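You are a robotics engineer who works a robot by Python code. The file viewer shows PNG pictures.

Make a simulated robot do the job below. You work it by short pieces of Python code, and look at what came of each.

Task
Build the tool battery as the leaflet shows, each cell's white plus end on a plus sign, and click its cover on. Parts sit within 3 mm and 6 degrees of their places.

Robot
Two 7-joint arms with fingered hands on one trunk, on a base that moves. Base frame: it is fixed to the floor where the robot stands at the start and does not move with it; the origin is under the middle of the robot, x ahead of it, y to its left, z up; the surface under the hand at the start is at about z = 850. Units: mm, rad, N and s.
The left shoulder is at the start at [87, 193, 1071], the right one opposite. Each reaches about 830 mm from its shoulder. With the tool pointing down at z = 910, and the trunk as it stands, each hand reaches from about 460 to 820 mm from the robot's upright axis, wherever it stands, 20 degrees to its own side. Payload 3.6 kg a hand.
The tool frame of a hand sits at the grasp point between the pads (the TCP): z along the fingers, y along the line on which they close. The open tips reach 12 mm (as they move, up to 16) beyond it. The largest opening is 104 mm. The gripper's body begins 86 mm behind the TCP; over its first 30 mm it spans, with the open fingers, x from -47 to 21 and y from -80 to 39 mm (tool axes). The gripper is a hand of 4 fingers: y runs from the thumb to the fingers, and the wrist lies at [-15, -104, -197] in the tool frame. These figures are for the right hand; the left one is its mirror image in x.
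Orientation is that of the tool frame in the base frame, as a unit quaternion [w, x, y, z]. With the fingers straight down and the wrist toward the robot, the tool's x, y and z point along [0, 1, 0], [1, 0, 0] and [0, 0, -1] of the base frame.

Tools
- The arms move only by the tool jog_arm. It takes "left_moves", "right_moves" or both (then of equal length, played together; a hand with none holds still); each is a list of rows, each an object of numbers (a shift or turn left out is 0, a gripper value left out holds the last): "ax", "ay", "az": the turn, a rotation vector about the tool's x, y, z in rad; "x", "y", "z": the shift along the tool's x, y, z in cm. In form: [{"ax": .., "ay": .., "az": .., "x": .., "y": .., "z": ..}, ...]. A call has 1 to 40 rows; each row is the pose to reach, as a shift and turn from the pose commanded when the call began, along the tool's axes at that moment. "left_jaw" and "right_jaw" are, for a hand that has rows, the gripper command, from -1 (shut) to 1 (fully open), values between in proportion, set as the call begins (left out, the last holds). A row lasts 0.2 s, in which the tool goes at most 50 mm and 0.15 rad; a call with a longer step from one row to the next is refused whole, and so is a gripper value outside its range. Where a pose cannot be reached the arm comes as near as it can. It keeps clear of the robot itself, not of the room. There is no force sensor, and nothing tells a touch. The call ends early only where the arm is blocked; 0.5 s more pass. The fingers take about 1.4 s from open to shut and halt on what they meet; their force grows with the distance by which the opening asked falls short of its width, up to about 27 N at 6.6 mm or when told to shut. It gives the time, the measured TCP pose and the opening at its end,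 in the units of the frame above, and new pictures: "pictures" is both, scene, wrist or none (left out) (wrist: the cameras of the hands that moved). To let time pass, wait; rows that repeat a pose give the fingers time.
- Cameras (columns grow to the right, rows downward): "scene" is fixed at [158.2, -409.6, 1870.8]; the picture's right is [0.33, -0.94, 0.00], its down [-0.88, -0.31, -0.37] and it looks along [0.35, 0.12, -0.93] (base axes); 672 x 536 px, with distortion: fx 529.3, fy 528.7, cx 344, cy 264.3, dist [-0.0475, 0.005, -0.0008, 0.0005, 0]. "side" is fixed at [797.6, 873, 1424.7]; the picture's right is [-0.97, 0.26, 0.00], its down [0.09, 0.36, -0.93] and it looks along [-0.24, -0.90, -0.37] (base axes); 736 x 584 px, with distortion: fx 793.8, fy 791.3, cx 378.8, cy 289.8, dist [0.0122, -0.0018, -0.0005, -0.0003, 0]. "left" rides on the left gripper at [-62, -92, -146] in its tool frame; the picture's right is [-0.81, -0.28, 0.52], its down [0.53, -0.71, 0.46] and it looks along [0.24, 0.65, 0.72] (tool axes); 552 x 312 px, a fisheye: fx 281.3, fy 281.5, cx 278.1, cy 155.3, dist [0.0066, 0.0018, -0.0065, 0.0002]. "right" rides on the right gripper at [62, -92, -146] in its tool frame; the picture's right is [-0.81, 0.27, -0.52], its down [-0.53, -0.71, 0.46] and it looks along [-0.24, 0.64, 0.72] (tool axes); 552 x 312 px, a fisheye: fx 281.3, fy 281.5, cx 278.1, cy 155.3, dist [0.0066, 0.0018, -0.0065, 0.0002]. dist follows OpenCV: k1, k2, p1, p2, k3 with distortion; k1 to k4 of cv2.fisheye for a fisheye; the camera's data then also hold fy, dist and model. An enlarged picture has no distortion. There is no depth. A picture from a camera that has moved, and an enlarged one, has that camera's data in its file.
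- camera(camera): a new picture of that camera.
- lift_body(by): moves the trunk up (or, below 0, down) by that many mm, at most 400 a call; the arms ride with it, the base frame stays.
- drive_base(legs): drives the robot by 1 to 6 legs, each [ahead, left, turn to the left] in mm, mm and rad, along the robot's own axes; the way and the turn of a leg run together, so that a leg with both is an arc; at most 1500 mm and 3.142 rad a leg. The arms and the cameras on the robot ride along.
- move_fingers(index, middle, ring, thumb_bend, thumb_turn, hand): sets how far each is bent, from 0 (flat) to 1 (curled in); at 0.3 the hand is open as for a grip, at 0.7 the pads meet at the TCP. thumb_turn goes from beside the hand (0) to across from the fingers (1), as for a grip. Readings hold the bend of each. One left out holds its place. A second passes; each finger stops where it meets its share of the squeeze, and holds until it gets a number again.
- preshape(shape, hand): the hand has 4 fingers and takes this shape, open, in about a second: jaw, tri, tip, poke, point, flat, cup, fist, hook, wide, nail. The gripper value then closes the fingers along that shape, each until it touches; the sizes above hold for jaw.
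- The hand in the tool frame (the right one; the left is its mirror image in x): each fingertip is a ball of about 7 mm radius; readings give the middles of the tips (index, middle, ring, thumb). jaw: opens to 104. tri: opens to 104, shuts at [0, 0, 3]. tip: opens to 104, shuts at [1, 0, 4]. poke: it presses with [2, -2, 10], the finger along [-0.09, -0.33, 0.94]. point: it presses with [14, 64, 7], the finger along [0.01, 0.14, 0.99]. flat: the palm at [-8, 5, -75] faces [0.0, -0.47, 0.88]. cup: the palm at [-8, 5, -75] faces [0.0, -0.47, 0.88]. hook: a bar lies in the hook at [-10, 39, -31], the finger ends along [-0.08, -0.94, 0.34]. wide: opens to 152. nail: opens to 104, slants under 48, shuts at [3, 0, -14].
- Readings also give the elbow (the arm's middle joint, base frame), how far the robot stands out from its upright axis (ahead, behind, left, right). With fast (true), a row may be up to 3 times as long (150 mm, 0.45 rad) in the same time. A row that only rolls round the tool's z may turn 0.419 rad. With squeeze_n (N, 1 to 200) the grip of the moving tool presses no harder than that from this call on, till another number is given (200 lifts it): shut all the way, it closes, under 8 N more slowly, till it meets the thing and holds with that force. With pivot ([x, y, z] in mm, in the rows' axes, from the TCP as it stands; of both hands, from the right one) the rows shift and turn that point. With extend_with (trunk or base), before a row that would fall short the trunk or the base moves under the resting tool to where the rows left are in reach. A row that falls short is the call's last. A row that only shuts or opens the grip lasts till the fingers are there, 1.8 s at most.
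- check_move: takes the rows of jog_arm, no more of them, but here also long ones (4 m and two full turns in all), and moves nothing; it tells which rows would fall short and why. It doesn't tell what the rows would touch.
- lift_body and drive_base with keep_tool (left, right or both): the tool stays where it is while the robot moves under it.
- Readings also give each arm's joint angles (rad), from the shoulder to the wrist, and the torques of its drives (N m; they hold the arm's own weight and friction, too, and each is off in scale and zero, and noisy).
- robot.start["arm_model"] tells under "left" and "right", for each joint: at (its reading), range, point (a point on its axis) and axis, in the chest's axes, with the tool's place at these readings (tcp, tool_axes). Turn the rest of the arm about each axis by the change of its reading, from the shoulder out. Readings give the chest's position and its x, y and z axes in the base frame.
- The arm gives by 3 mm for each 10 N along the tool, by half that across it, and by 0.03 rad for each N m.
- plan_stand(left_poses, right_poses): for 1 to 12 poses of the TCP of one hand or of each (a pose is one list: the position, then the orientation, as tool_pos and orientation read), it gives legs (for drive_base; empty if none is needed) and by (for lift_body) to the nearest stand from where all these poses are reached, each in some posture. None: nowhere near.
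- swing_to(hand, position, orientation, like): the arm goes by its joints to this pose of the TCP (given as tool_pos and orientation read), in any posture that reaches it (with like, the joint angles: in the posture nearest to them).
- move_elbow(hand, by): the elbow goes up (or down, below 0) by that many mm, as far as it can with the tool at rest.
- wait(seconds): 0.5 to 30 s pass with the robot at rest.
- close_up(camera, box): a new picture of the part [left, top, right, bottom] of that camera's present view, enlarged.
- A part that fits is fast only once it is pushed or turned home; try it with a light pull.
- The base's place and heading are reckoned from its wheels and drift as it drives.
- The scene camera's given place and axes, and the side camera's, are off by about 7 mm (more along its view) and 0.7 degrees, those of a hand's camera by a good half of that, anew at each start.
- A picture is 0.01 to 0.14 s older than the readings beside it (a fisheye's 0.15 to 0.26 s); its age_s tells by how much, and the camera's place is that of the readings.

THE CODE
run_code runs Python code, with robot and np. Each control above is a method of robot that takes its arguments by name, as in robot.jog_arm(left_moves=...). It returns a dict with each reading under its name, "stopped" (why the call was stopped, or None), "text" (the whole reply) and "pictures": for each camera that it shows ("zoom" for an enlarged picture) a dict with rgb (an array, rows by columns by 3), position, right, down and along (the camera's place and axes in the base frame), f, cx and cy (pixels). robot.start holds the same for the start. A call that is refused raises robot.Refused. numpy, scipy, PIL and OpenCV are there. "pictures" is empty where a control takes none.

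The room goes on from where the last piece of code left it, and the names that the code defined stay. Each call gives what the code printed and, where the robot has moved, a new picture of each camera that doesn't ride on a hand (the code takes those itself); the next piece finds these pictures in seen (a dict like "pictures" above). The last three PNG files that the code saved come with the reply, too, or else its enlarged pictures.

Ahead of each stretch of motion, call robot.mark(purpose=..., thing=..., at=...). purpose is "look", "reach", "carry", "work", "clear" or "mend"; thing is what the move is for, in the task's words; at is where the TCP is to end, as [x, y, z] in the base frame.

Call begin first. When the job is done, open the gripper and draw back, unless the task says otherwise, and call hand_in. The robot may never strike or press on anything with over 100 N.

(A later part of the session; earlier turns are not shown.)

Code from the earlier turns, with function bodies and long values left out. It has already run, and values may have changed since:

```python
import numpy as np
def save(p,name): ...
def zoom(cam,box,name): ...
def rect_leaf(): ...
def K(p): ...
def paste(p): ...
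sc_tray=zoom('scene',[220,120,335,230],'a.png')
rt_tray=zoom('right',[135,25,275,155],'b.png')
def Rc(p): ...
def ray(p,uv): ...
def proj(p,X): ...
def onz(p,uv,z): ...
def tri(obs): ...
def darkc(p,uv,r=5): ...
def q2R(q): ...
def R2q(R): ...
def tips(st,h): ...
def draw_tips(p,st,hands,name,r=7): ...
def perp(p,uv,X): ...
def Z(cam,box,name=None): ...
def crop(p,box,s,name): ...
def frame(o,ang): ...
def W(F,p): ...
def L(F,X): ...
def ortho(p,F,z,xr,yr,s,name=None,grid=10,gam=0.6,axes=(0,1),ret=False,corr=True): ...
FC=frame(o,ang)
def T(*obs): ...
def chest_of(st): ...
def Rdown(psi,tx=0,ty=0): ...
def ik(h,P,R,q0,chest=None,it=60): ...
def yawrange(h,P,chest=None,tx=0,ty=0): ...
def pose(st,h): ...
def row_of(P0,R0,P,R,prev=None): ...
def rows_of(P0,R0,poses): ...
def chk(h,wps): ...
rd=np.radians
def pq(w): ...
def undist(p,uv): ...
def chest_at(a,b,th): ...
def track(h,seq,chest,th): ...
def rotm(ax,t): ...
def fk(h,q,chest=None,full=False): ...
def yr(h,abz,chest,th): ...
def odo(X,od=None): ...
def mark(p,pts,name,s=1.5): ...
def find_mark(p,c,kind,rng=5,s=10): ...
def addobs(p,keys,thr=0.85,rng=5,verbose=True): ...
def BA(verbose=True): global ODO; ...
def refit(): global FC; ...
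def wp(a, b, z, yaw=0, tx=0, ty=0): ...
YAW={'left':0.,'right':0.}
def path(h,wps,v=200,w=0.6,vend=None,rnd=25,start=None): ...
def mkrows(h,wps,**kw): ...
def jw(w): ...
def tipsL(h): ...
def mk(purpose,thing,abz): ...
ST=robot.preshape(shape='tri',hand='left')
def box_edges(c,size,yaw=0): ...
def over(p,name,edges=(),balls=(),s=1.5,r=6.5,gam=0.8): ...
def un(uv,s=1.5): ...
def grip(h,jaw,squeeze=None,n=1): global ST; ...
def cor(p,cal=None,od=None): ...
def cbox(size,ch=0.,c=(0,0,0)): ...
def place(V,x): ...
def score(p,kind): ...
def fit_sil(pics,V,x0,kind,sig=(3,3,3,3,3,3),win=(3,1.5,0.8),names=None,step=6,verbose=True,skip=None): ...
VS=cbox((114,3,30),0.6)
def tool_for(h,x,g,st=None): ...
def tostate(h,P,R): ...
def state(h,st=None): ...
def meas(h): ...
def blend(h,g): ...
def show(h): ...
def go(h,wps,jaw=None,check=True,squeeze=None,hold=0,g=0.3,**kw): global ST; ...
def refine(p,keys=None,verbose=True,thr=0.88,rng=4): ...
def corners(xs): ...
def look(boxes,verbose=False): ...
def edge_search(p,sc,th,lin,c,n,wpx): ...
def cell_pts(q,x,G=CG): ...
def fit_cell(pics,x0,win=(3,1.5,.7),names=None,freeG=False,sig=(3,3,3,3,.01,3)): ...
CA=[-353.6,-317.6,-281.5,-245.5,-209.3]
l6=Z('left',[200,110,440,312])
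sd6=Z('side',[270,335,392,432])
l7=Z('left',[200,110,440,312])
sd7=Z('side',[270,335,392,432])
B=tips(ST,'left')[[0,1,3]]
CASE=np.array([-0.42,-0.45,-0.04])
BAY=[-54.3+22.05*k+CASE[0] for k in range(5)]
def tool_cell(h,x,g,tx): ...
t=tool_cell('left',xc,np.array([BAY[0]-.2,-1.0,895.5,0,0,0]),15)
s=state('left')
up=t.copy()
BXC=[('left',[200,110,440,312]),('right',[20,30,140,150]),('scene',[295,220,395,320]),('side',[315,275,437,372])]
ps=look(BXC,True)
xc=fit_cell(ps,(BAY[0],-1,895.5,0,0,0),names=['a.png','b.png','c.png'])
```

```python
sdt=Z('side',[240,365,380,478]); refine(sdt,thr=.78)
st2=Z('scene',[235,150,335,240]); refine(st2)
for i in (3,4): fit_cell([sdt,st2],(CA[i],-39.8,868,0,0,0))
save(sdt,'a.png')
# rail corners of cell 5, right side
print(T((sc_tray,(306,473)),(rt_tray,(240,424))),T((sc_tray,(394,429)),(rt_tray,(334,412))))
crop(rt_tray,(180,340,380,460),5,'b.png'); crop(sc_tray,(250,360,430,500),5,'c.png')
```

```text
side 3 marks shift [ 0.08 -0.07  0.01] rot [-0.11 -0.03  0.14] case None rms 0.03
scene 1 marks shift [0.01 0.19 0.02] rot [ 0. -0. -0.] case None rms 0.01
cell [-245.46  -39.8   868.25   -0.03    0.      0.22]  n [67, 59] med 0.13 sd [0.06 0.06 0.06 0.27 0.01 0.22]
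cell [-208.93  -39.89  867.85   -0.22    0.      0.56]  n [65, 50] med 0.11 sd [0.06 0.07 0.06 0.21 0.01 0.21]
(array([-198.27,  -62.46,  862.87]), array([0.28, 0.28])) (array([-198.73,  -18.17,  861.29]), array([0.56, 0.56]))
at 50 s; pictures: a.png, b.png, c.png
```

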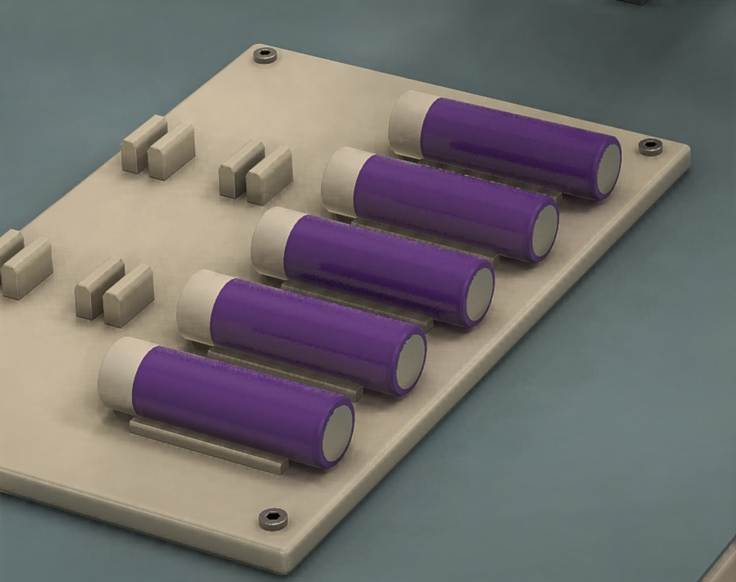

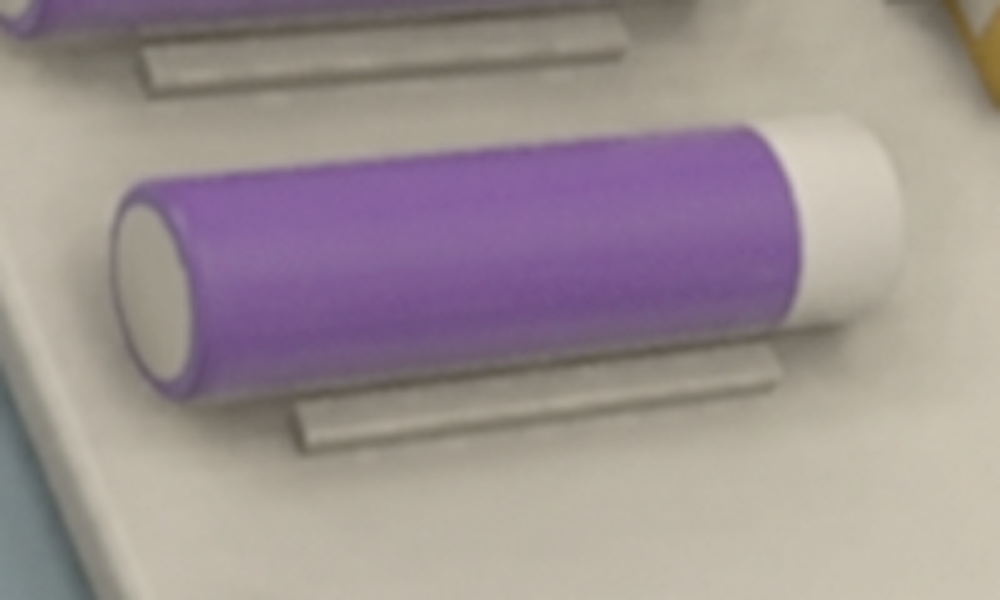

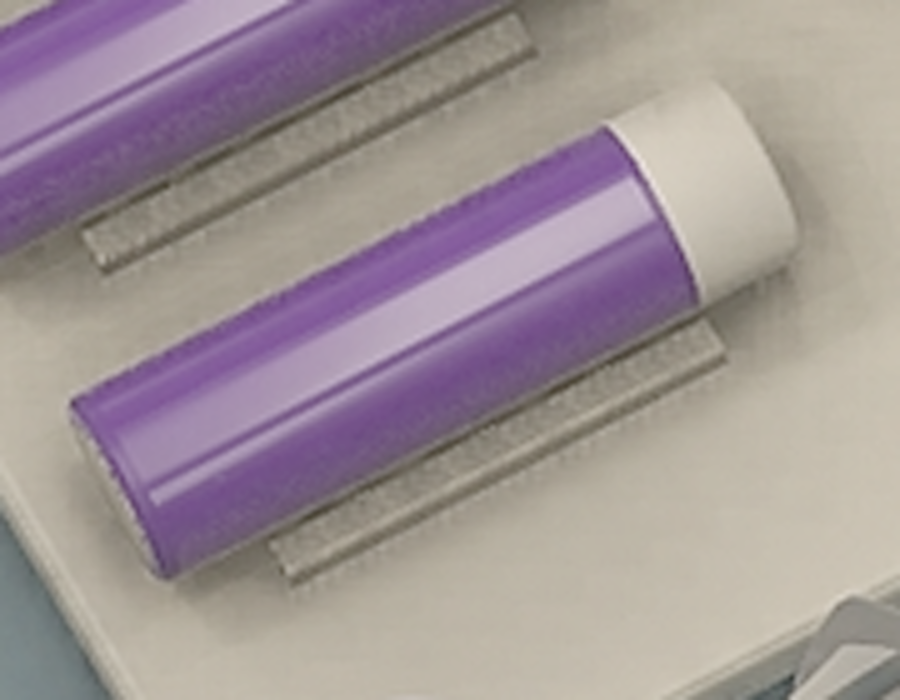

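```python
mk('mend','cell',(CA[4]+0.8,-39.8,870))
s=state('left')
go('left',[(s[0]-5,s[1],915,-90,12,0),(CA[4]+1,-39.8,912,-90),(CA[4]+1,-39.8,884,-90),(CA[4]+1,-39.8,870,-90)],jaw=jw(24),rnd=18,v=170)
print(tipsL('left'))
sd7=Z('side',[270,335,392,432]); refine(sd7,thr=.78); over(sd7,'a.png',[],tips(ST,'left')[[0,1,3]])
grip('left',-1,6); print(tipsL('left'))
l7=Z('left',[200,110,440,312]); refine(l7); sd7=Z('side',[270,335,392,432]); refine(sd7,thr=.78)
B=tips(ST,'left')[[0,1,3]]
xc=fit_cell([l7,sd7],(CA[4],-39.8,868,0,0,0),names=['b.png'])
over(sd7,'c.png',[],B)
```

```text
10 rows left t 52.4 cmd [-208.3  -39.8  870.   -90.     0.     0. ] meas [-208.04  -39.69  870.7   -89.96   -0.11    0.04] w 23.4 q [2.314, 1.175, -1.773, 1.686, 2.22, -1.216, -1.21] stopped None
[[-189.62  -48.77  866.33]
 [-189.24  -30.57  867.44]
 [-215.76  -14.53  925.3 ]
 [-226.43  -40.4   868.06]]
side 2 marks shift [ 0.05 -0.05  0.06] rot [-0.05 -0.    0.05] case None rms 0.02
left t 53.3 cmd [-208.22  -39.77  870.21  -89.99   -0.03    0.01] meas [-208.09  -39.47  870.9   -89.96   -0.07    0.15] w 11.8 q [2.314, 1.175, -1.773, 1.686, 2.22, -1.216, -1.21] stopped None
[[-9.4, 13.5, 5.5], [8.8, 14.5, 4.2], [24.6, -7.8, -57.4], [0.3, -15.0, 3.2]]
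[[-194.58  -48.84  865.39]
 [-193.59  -30.65  866.74]
 [-215.98  -15.02  928.35]
 [-223.09  -39.17  867.68]]
left 1 marks shift [-0.08 -1.9  -0.41] rot [-0. -0.  0.] case None rms 0.01
side 2 marks shift [ 0.05 -0.05  0.06] rot [-0.05 -0.    0.05] case None rms 0.02
cell [-210.3   -40.72  868.73    1.39    0.      1.63]  n [36, 42] med 0.27 sd [0.29 0.27 0.29 1.06 0.01 1.1 ]
at 53 s; pictures: scene, side, a.png, b.png, c.png
```

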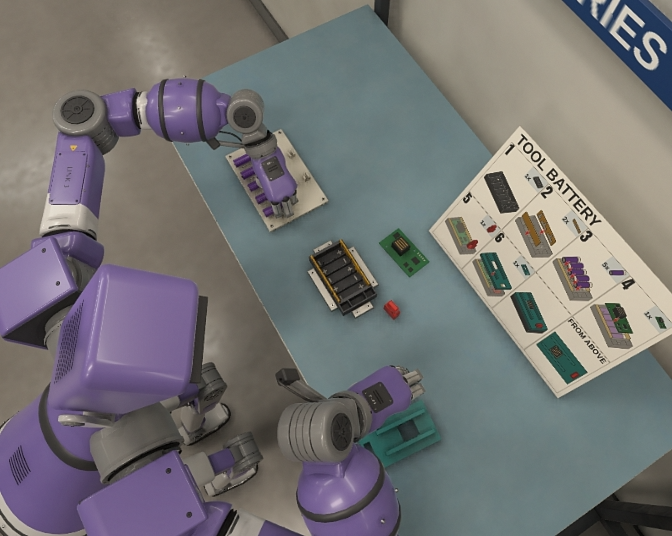

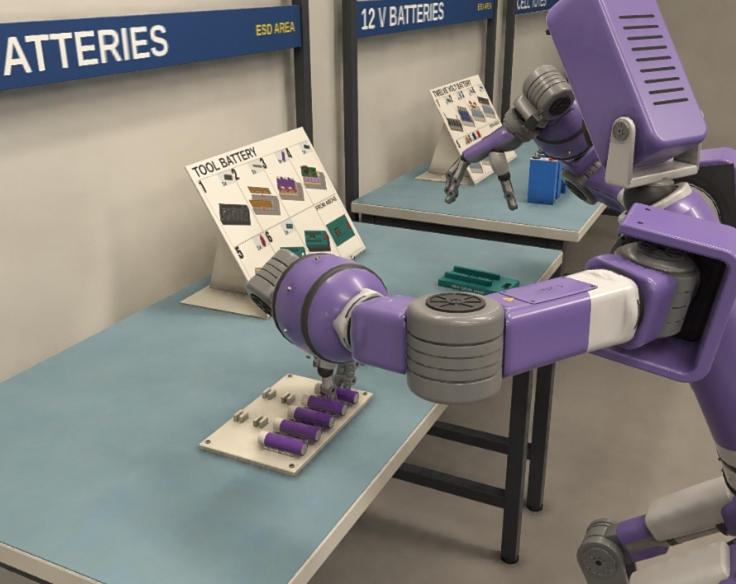

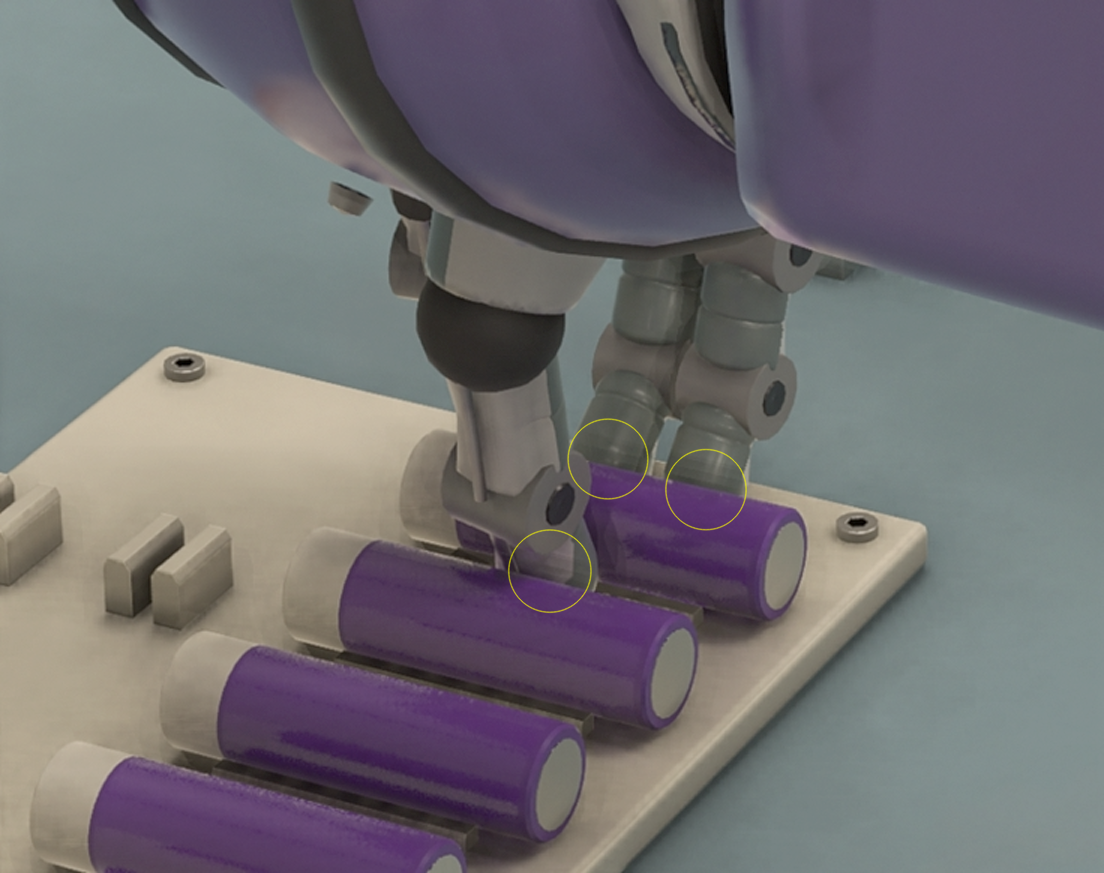

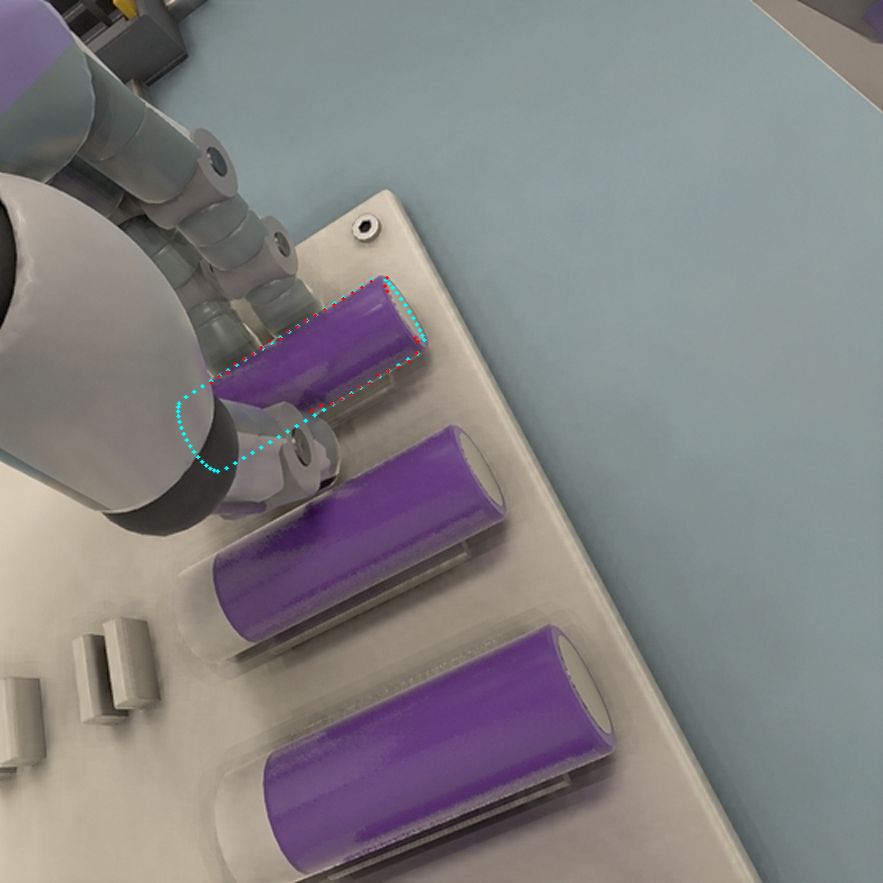

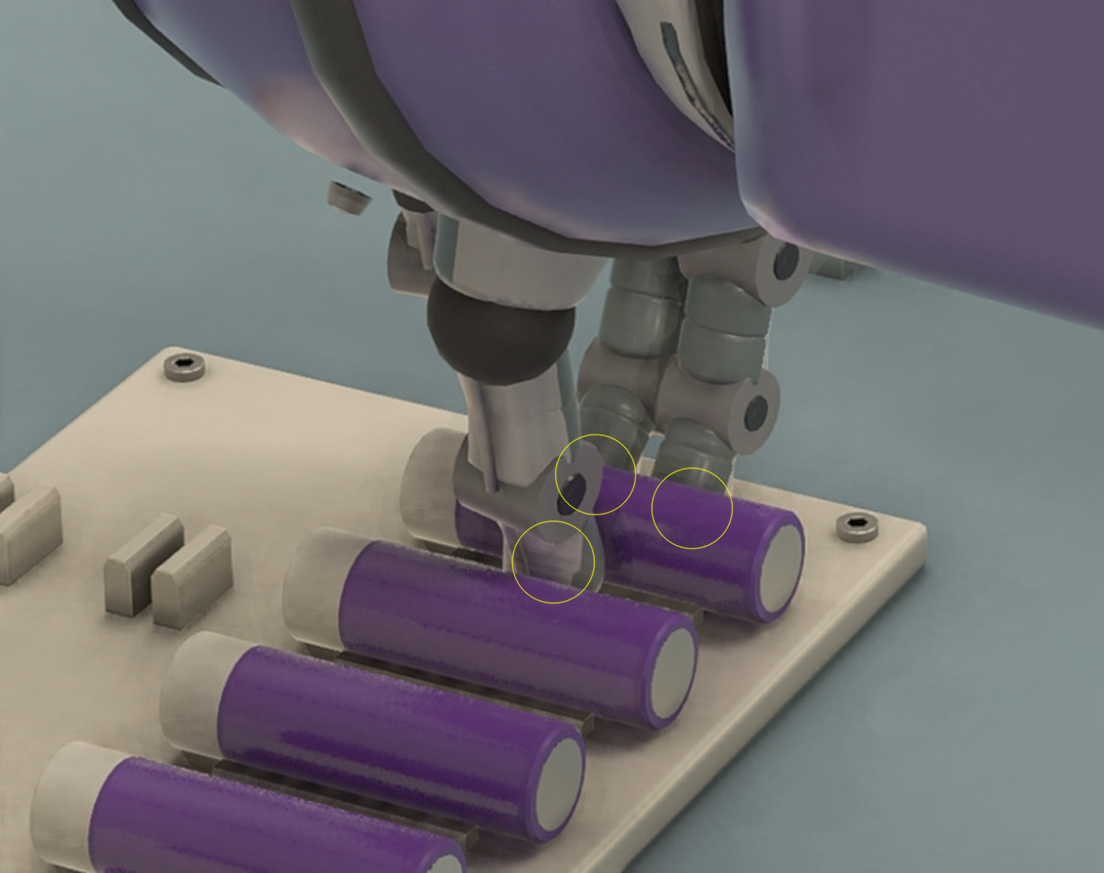

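```python
mk('carry','cell',(-53,-1,897))
s=state('left')
go('left',[(s[0],s[1],895,-90)],v=45); print(ST['left_fingertips'])
l7=Z('left',[200,110,440,312]); refine(l7); sd7=Z('side',[270,325,392,422]); refine(sd7,thr=.78); s7=Z('scene',[235,150,335,240]); refine(s7)
xc=fit_cell([l7,sd7],(CA[4],-39.8,892.5,0,0,0),names=['b.png'])
over(sd7,'c.png',[],tips(ST,'left')[[0,1,3]])
```

```text
6 rows left t 54.9 cmd [-208.22  -39.77  895.    -90.      0.      0.  ] meas [-208.8   -37.71  894.5   -89.96   -0.11    0.04] w 13.0 q [2.37, 1.171, -1.775, 1.681, 2.239, -1.26, -1.183] stopped None
[[-8.4, 12.6, 3.7], [8.8, 14.5, 4.2], [25.9, -3.8, -65.2], [0.3, -15.0, 3.2]]
left 1 marks shift [-0.3  -3.58 -0.59] rot [-0.  0.  0.] case None rms 0.01
side 3 marks shift [ 0.09  0.03 -0.11] rot [-0.01  0.16  0.02] case None rms 0.05
scene 2 marks shift [-0.02  0.15 -0.05] rot [-0.02 -0.    0.01] case None rms 0.03
cell [-209.8   -38.99  893.03   -0.47    0.     -1.07]  n [40, 38] med 0.10 sd [0.21 0.28 0.24 0.72 0.01 0.66]
at 55 s; pictures: scene, side, b.png, c.png
```

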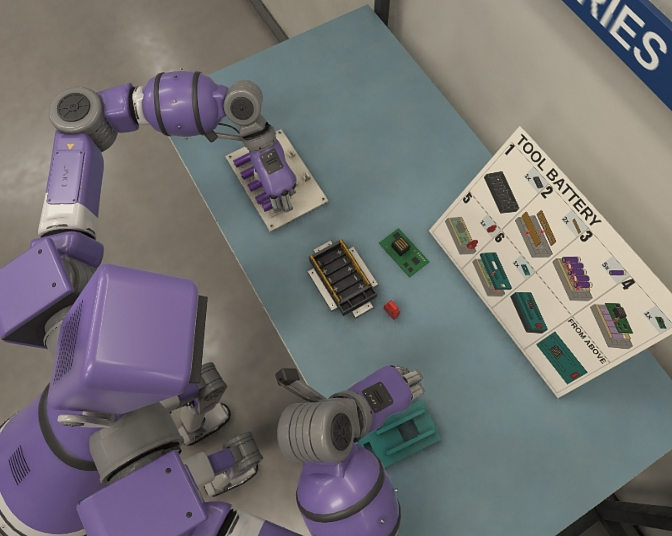

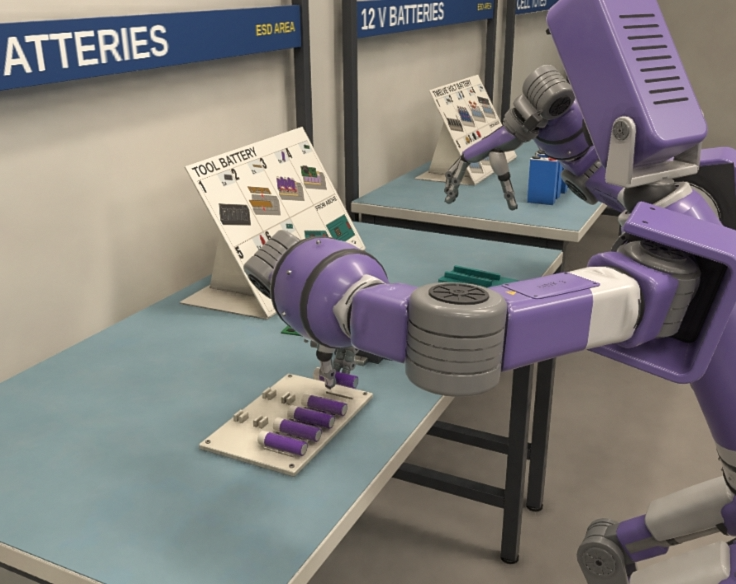

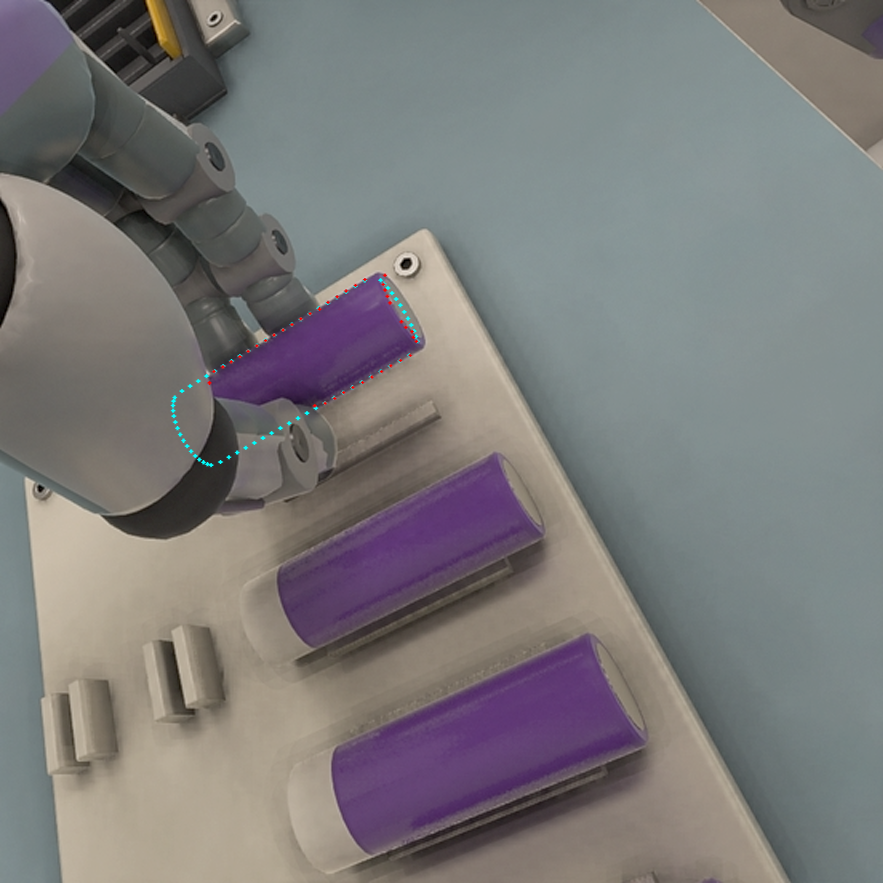

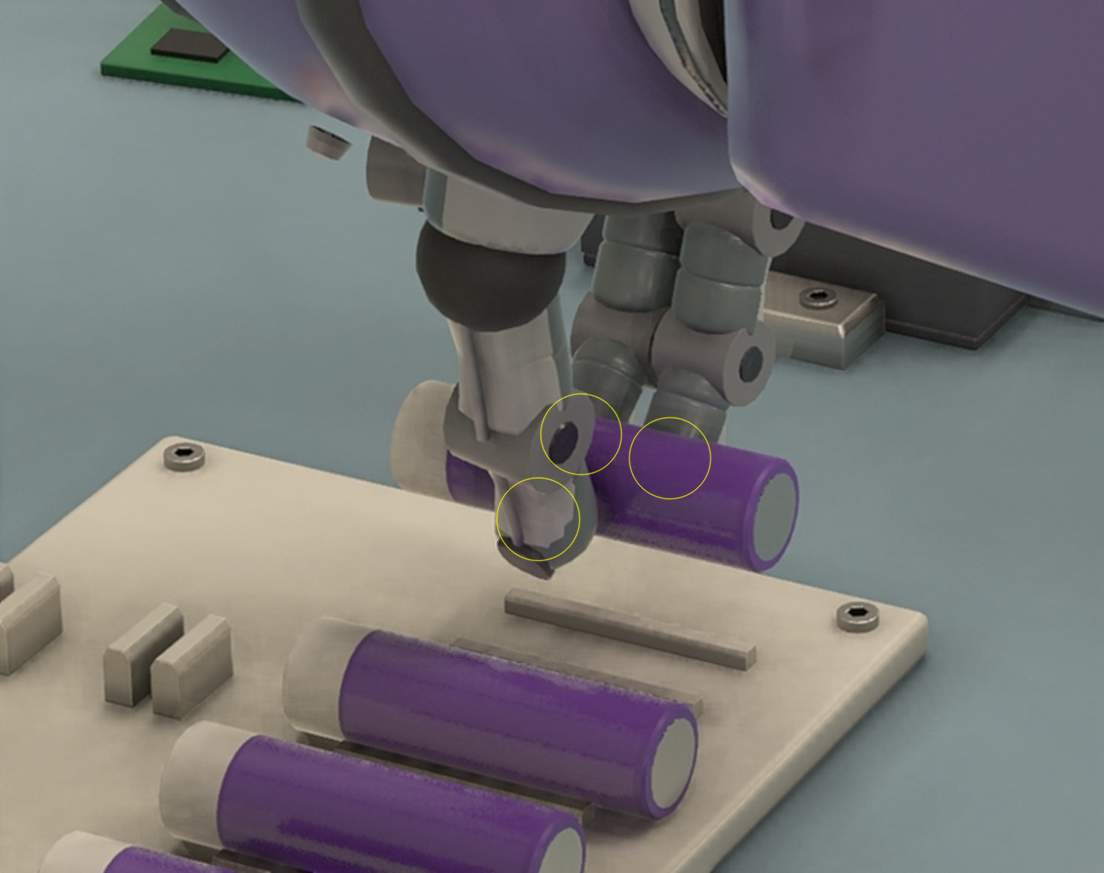

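```python
xc=np.array([-209.6,-39.2,893.0,-0.3,0,-0.5])
t=tool_cell('left',xc,np.array([BAY[0]-.2,-1.0,895.5,0,0,0]),17); print(t)
mk('carry','cell',t)
s=state('left'); up=t.copy(); up[2]+=15
go('left',[(s[0]+25,s[1]+5,912,-90,3,0),up,t],rnd=20,v=160)
ps=look(BXC,True)
xc=fit_cell(ps,(BAY[0],-1,895.5,0,0,0),names=['a.png','b.png',None,'c.png'])
```

```text
[-53.22  -0.95 896.92 -89.46  17.     0.47]
9 rows left t 57.2 cmd [-53.22  -0.95 896.92 -89.39  17.     0.48] meas [-51.84  -1.42 898.3  -89.37  16.93   0.5 ] w 13.6 q [2.489, 0.637, -1.869, 1.646, 2.03, -1.166, -0.674] stopped None
left 5 marks shift [ 0.04 -2.31 -1.11] rot [-0.18  0.33  1.42] case [-0.42 -0.38  0.06] rms 0.02
right 7 marks shift [-0.27  1.31 -0.23] rot [-0.73 -0.56  0.19] case [-0.42 -0.49 -0.17] rms 0.02
scene 9 marks shift [-0.11  0.1  -0.32] rot [ 0.01 -0.15 -0.02] case [-0.43 -0.44 -0.1 ] rms 0.05
side 4 marks shift [-0.12 -0.07 -0.03] rot [-0.09 -0.11 -0.03] case None rms 0.05
cell [-53.97  -2.   895.38   0.06  -0.     0.17]  n [36, 34, 53, 49] med 0.27 sd [0.06 0.1  0.08 0.27 0.01 0.21]
at 57 s; pictures: scene, side, a.png, b.png, c.png
```

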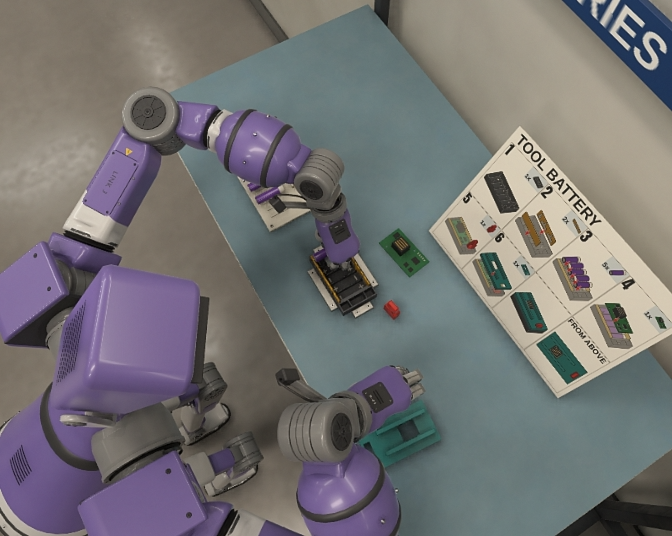

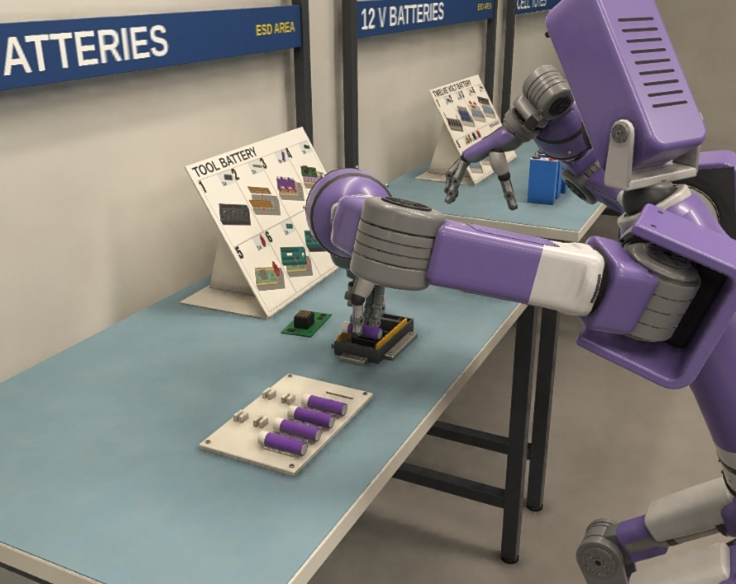

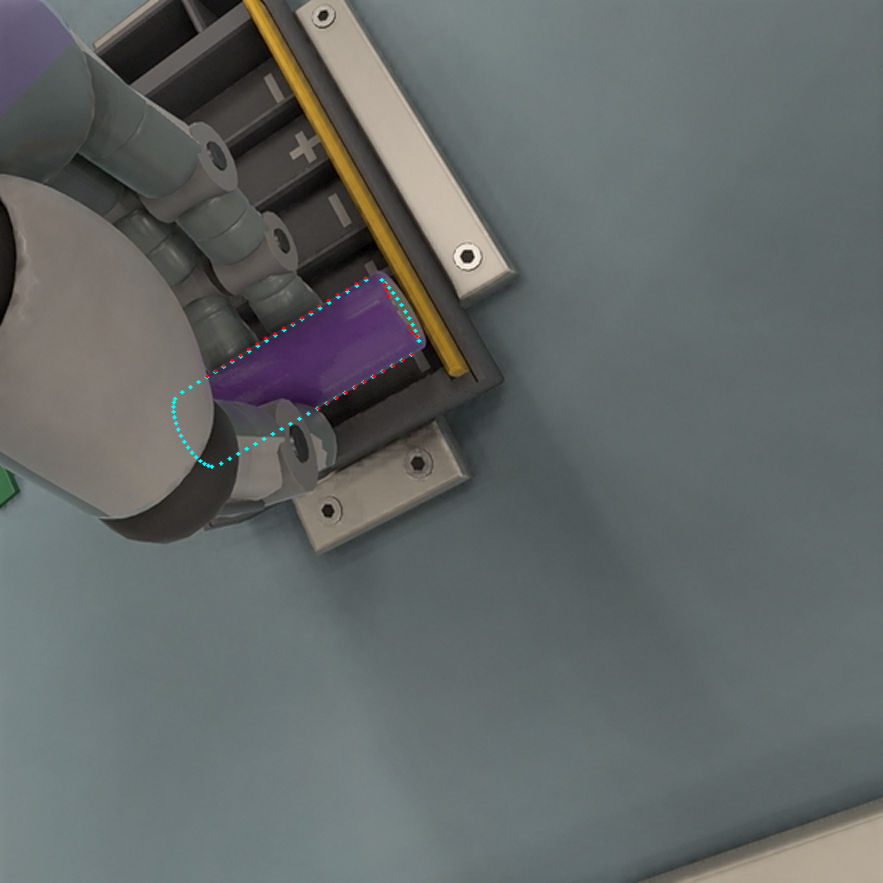

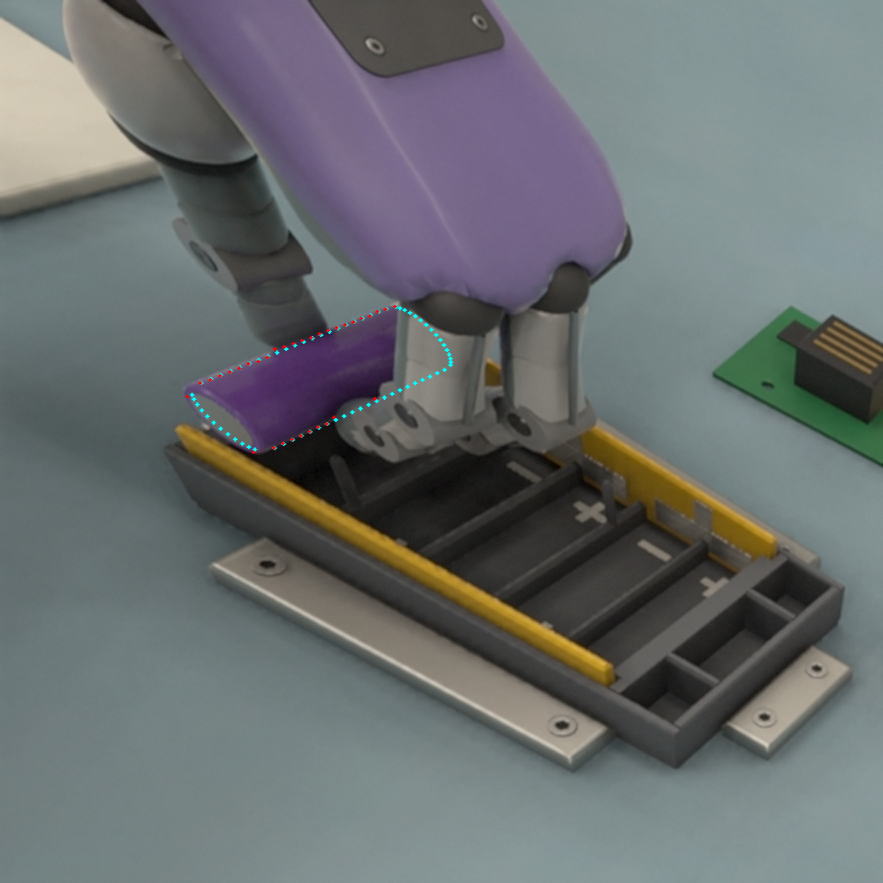

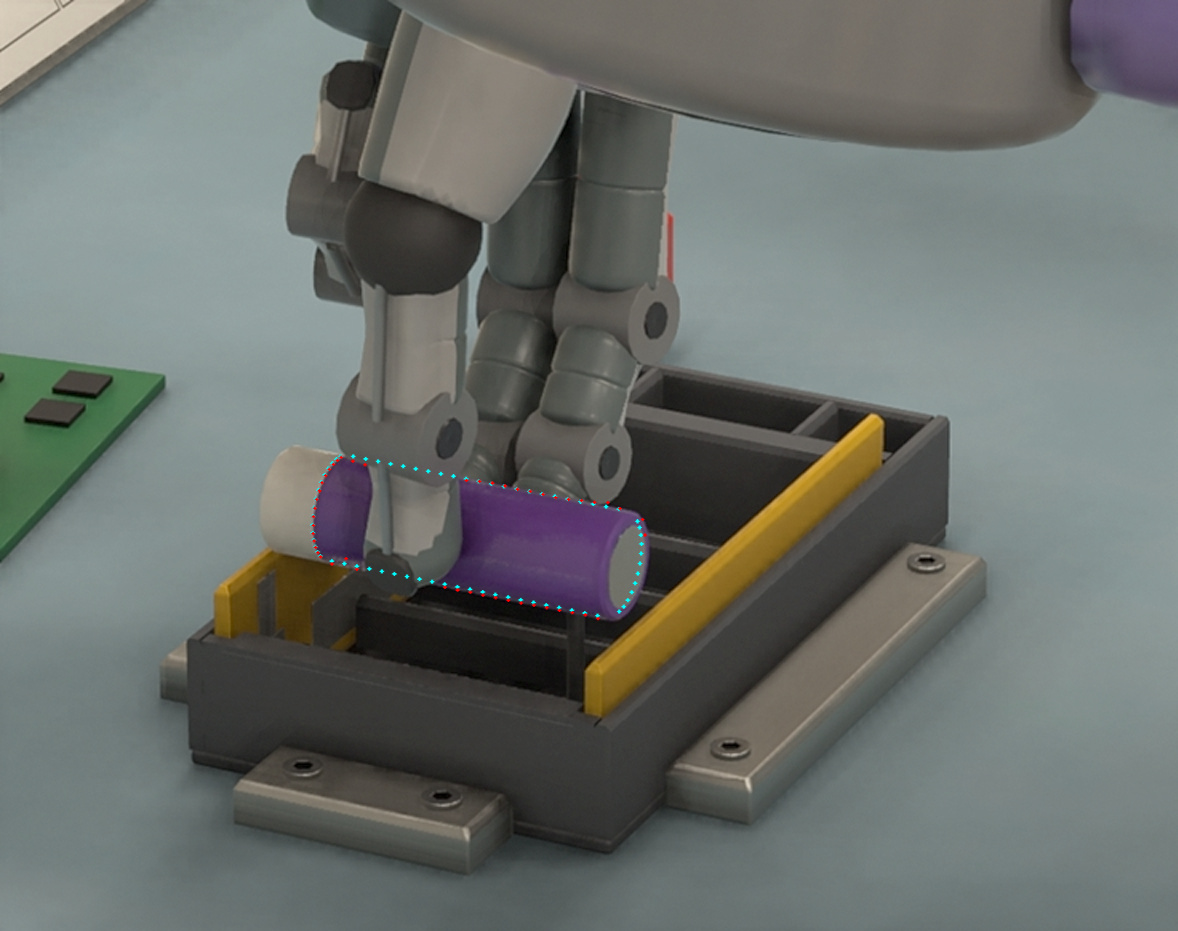

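```python
t1=tool_cell('left',xc,np.array([BAY[0]-.2,-0.9,893.8,0,0,0]),17); t2=tool_cell('left',xc,np.array([BAY[0]-.2,-0.7,878.2,0,0,0]),17)
go('left',[t1,t2],v=20,rnd=1,g=.15)
ps=look(BXC)
xc=fit_cell(ps,(BAY[0],-0.8,878.2,0,0,0),names=['a.png','b.png',None,'c.png']); print(ST['left_fingertips'],[p.get('case') for p in ps])
```

```text
8 rows left t 59.0 cmd [-53.76   0.21 880.15 -89.43  17.     0.45] meas [-53.87  -0.26 881.2  -89.48  16.93   0.48] w 13.6 q [2.456, 0.634, -1.89, 1.641, 2.011, -1.127, -0.686] stopped None
cell [-55.11   0.78 878.69  -0.94   0.    -1.62]  n [40, 31, 51, 45] med 0.43 sd [0.09 0.08 0.09 0.32 0.01 0.3 ]
[[-9.0, 14.1, 4.4], [8.8, 14.5, 4.2], [25.9, -3.8, -65.2], [0.3, -15.0, 3.2]] [array([-0.55, -0.31, -0.06]), array([-0.41, -0.39, -0.19]), array([-0.43, -0.44, -0.1 ]), None]
at 59 s; pictures: scene, side, a.png, b.png, c.png
```

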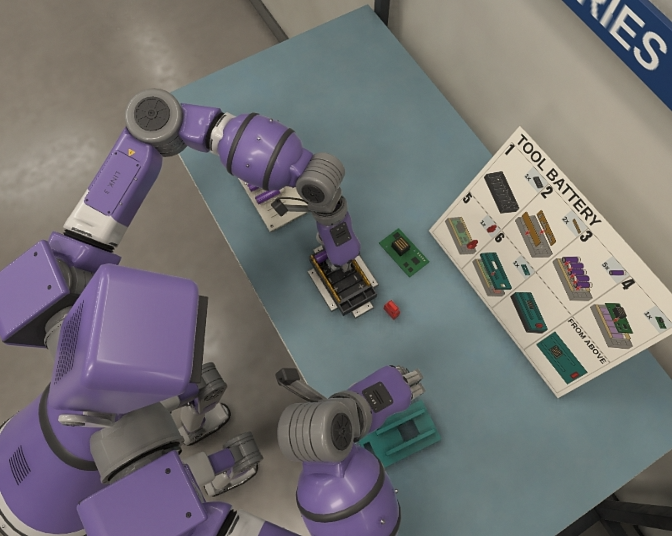

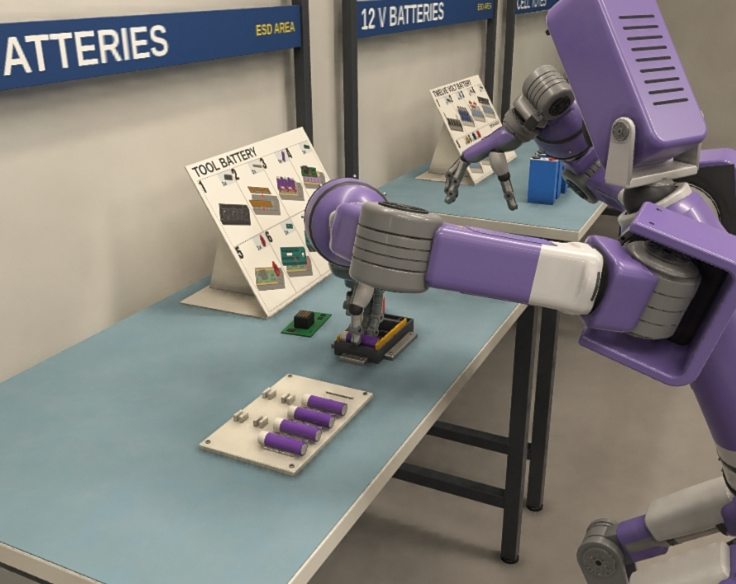

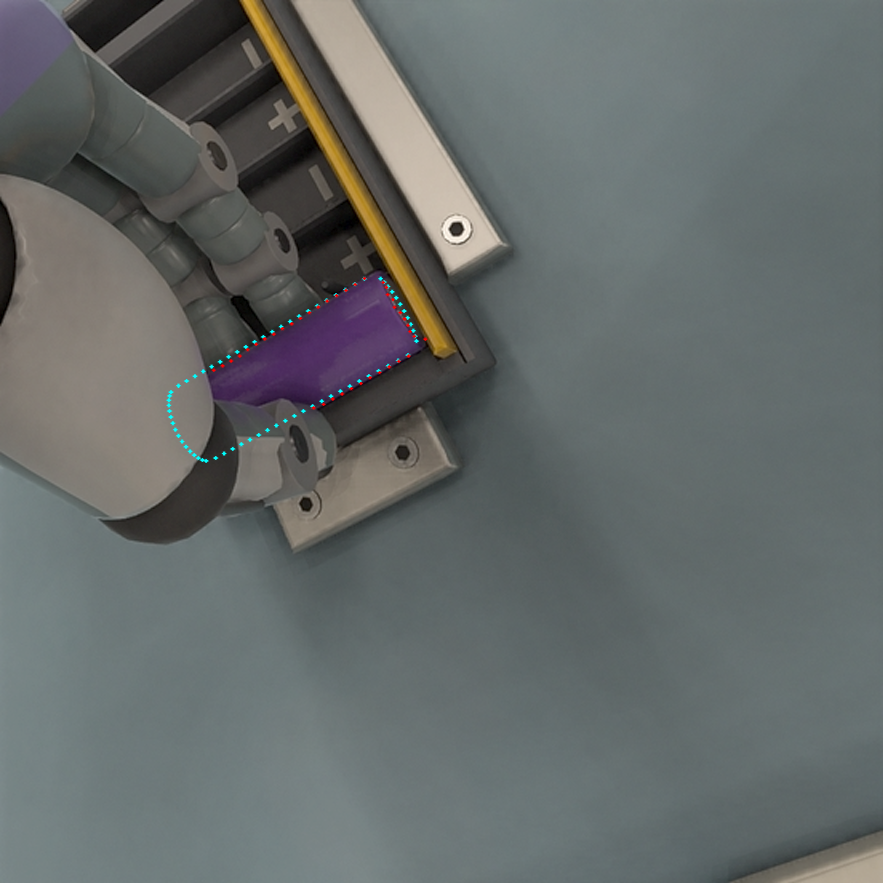

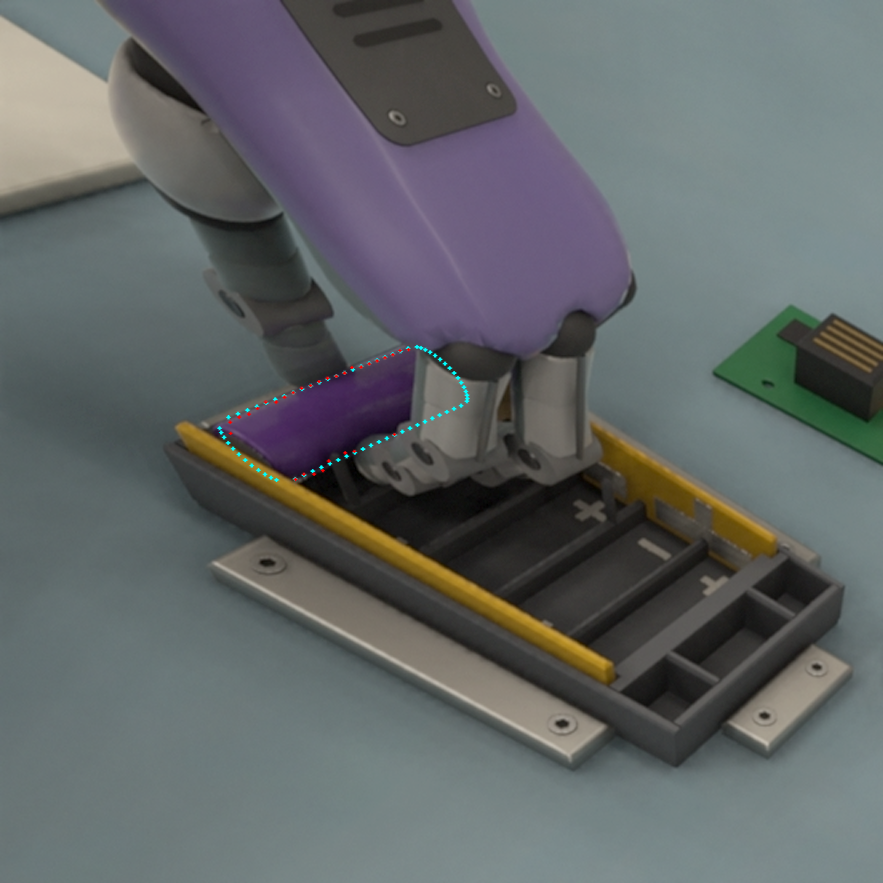

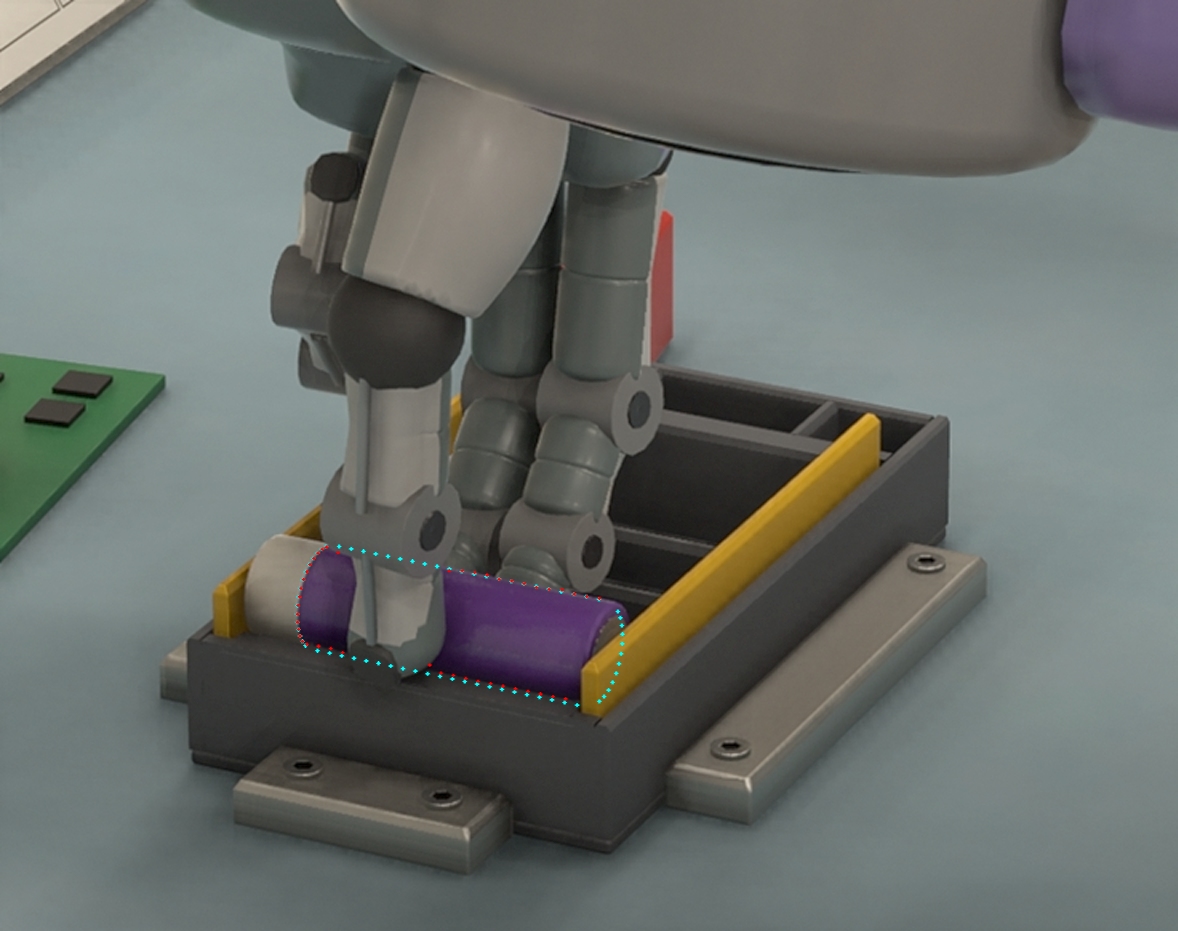

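```python
mk('clear','cell',state('left'))
grip('left',jw(24))
ps=look(BXC)
xc=fit_cell(ps,(BAY[0],-0.4,863.2,0,0,0),names=['a.png','b.png',None,'c.png'])
```

```text
left t 60.4 cmd [-53.78   0.14 880.31 -89.44  16.99   0.45] meas [-53.8   -0.33 881.6  -89.37  16.93   0.5 ] w 22.6 q [2.456, 0.634, -1.89, 1.641, 2.011, -1.129, -0.686] stopped None
[[-8.8, 19.5, 4.1], [7.5, 19.1, 4.1], [25.0, -6.1, -55.8], [-0.5, -21.0, 3.3]]
cell [-54.5    0.09 863.09  -0.14   0.    -0.01]  n [41, 23, 43, 16] med 0.15 sd [0.05 0.15 0.07 0.3  0.01 0.18]
at 60 s; pictures: scene, side, a.png, b.png, c.png
```

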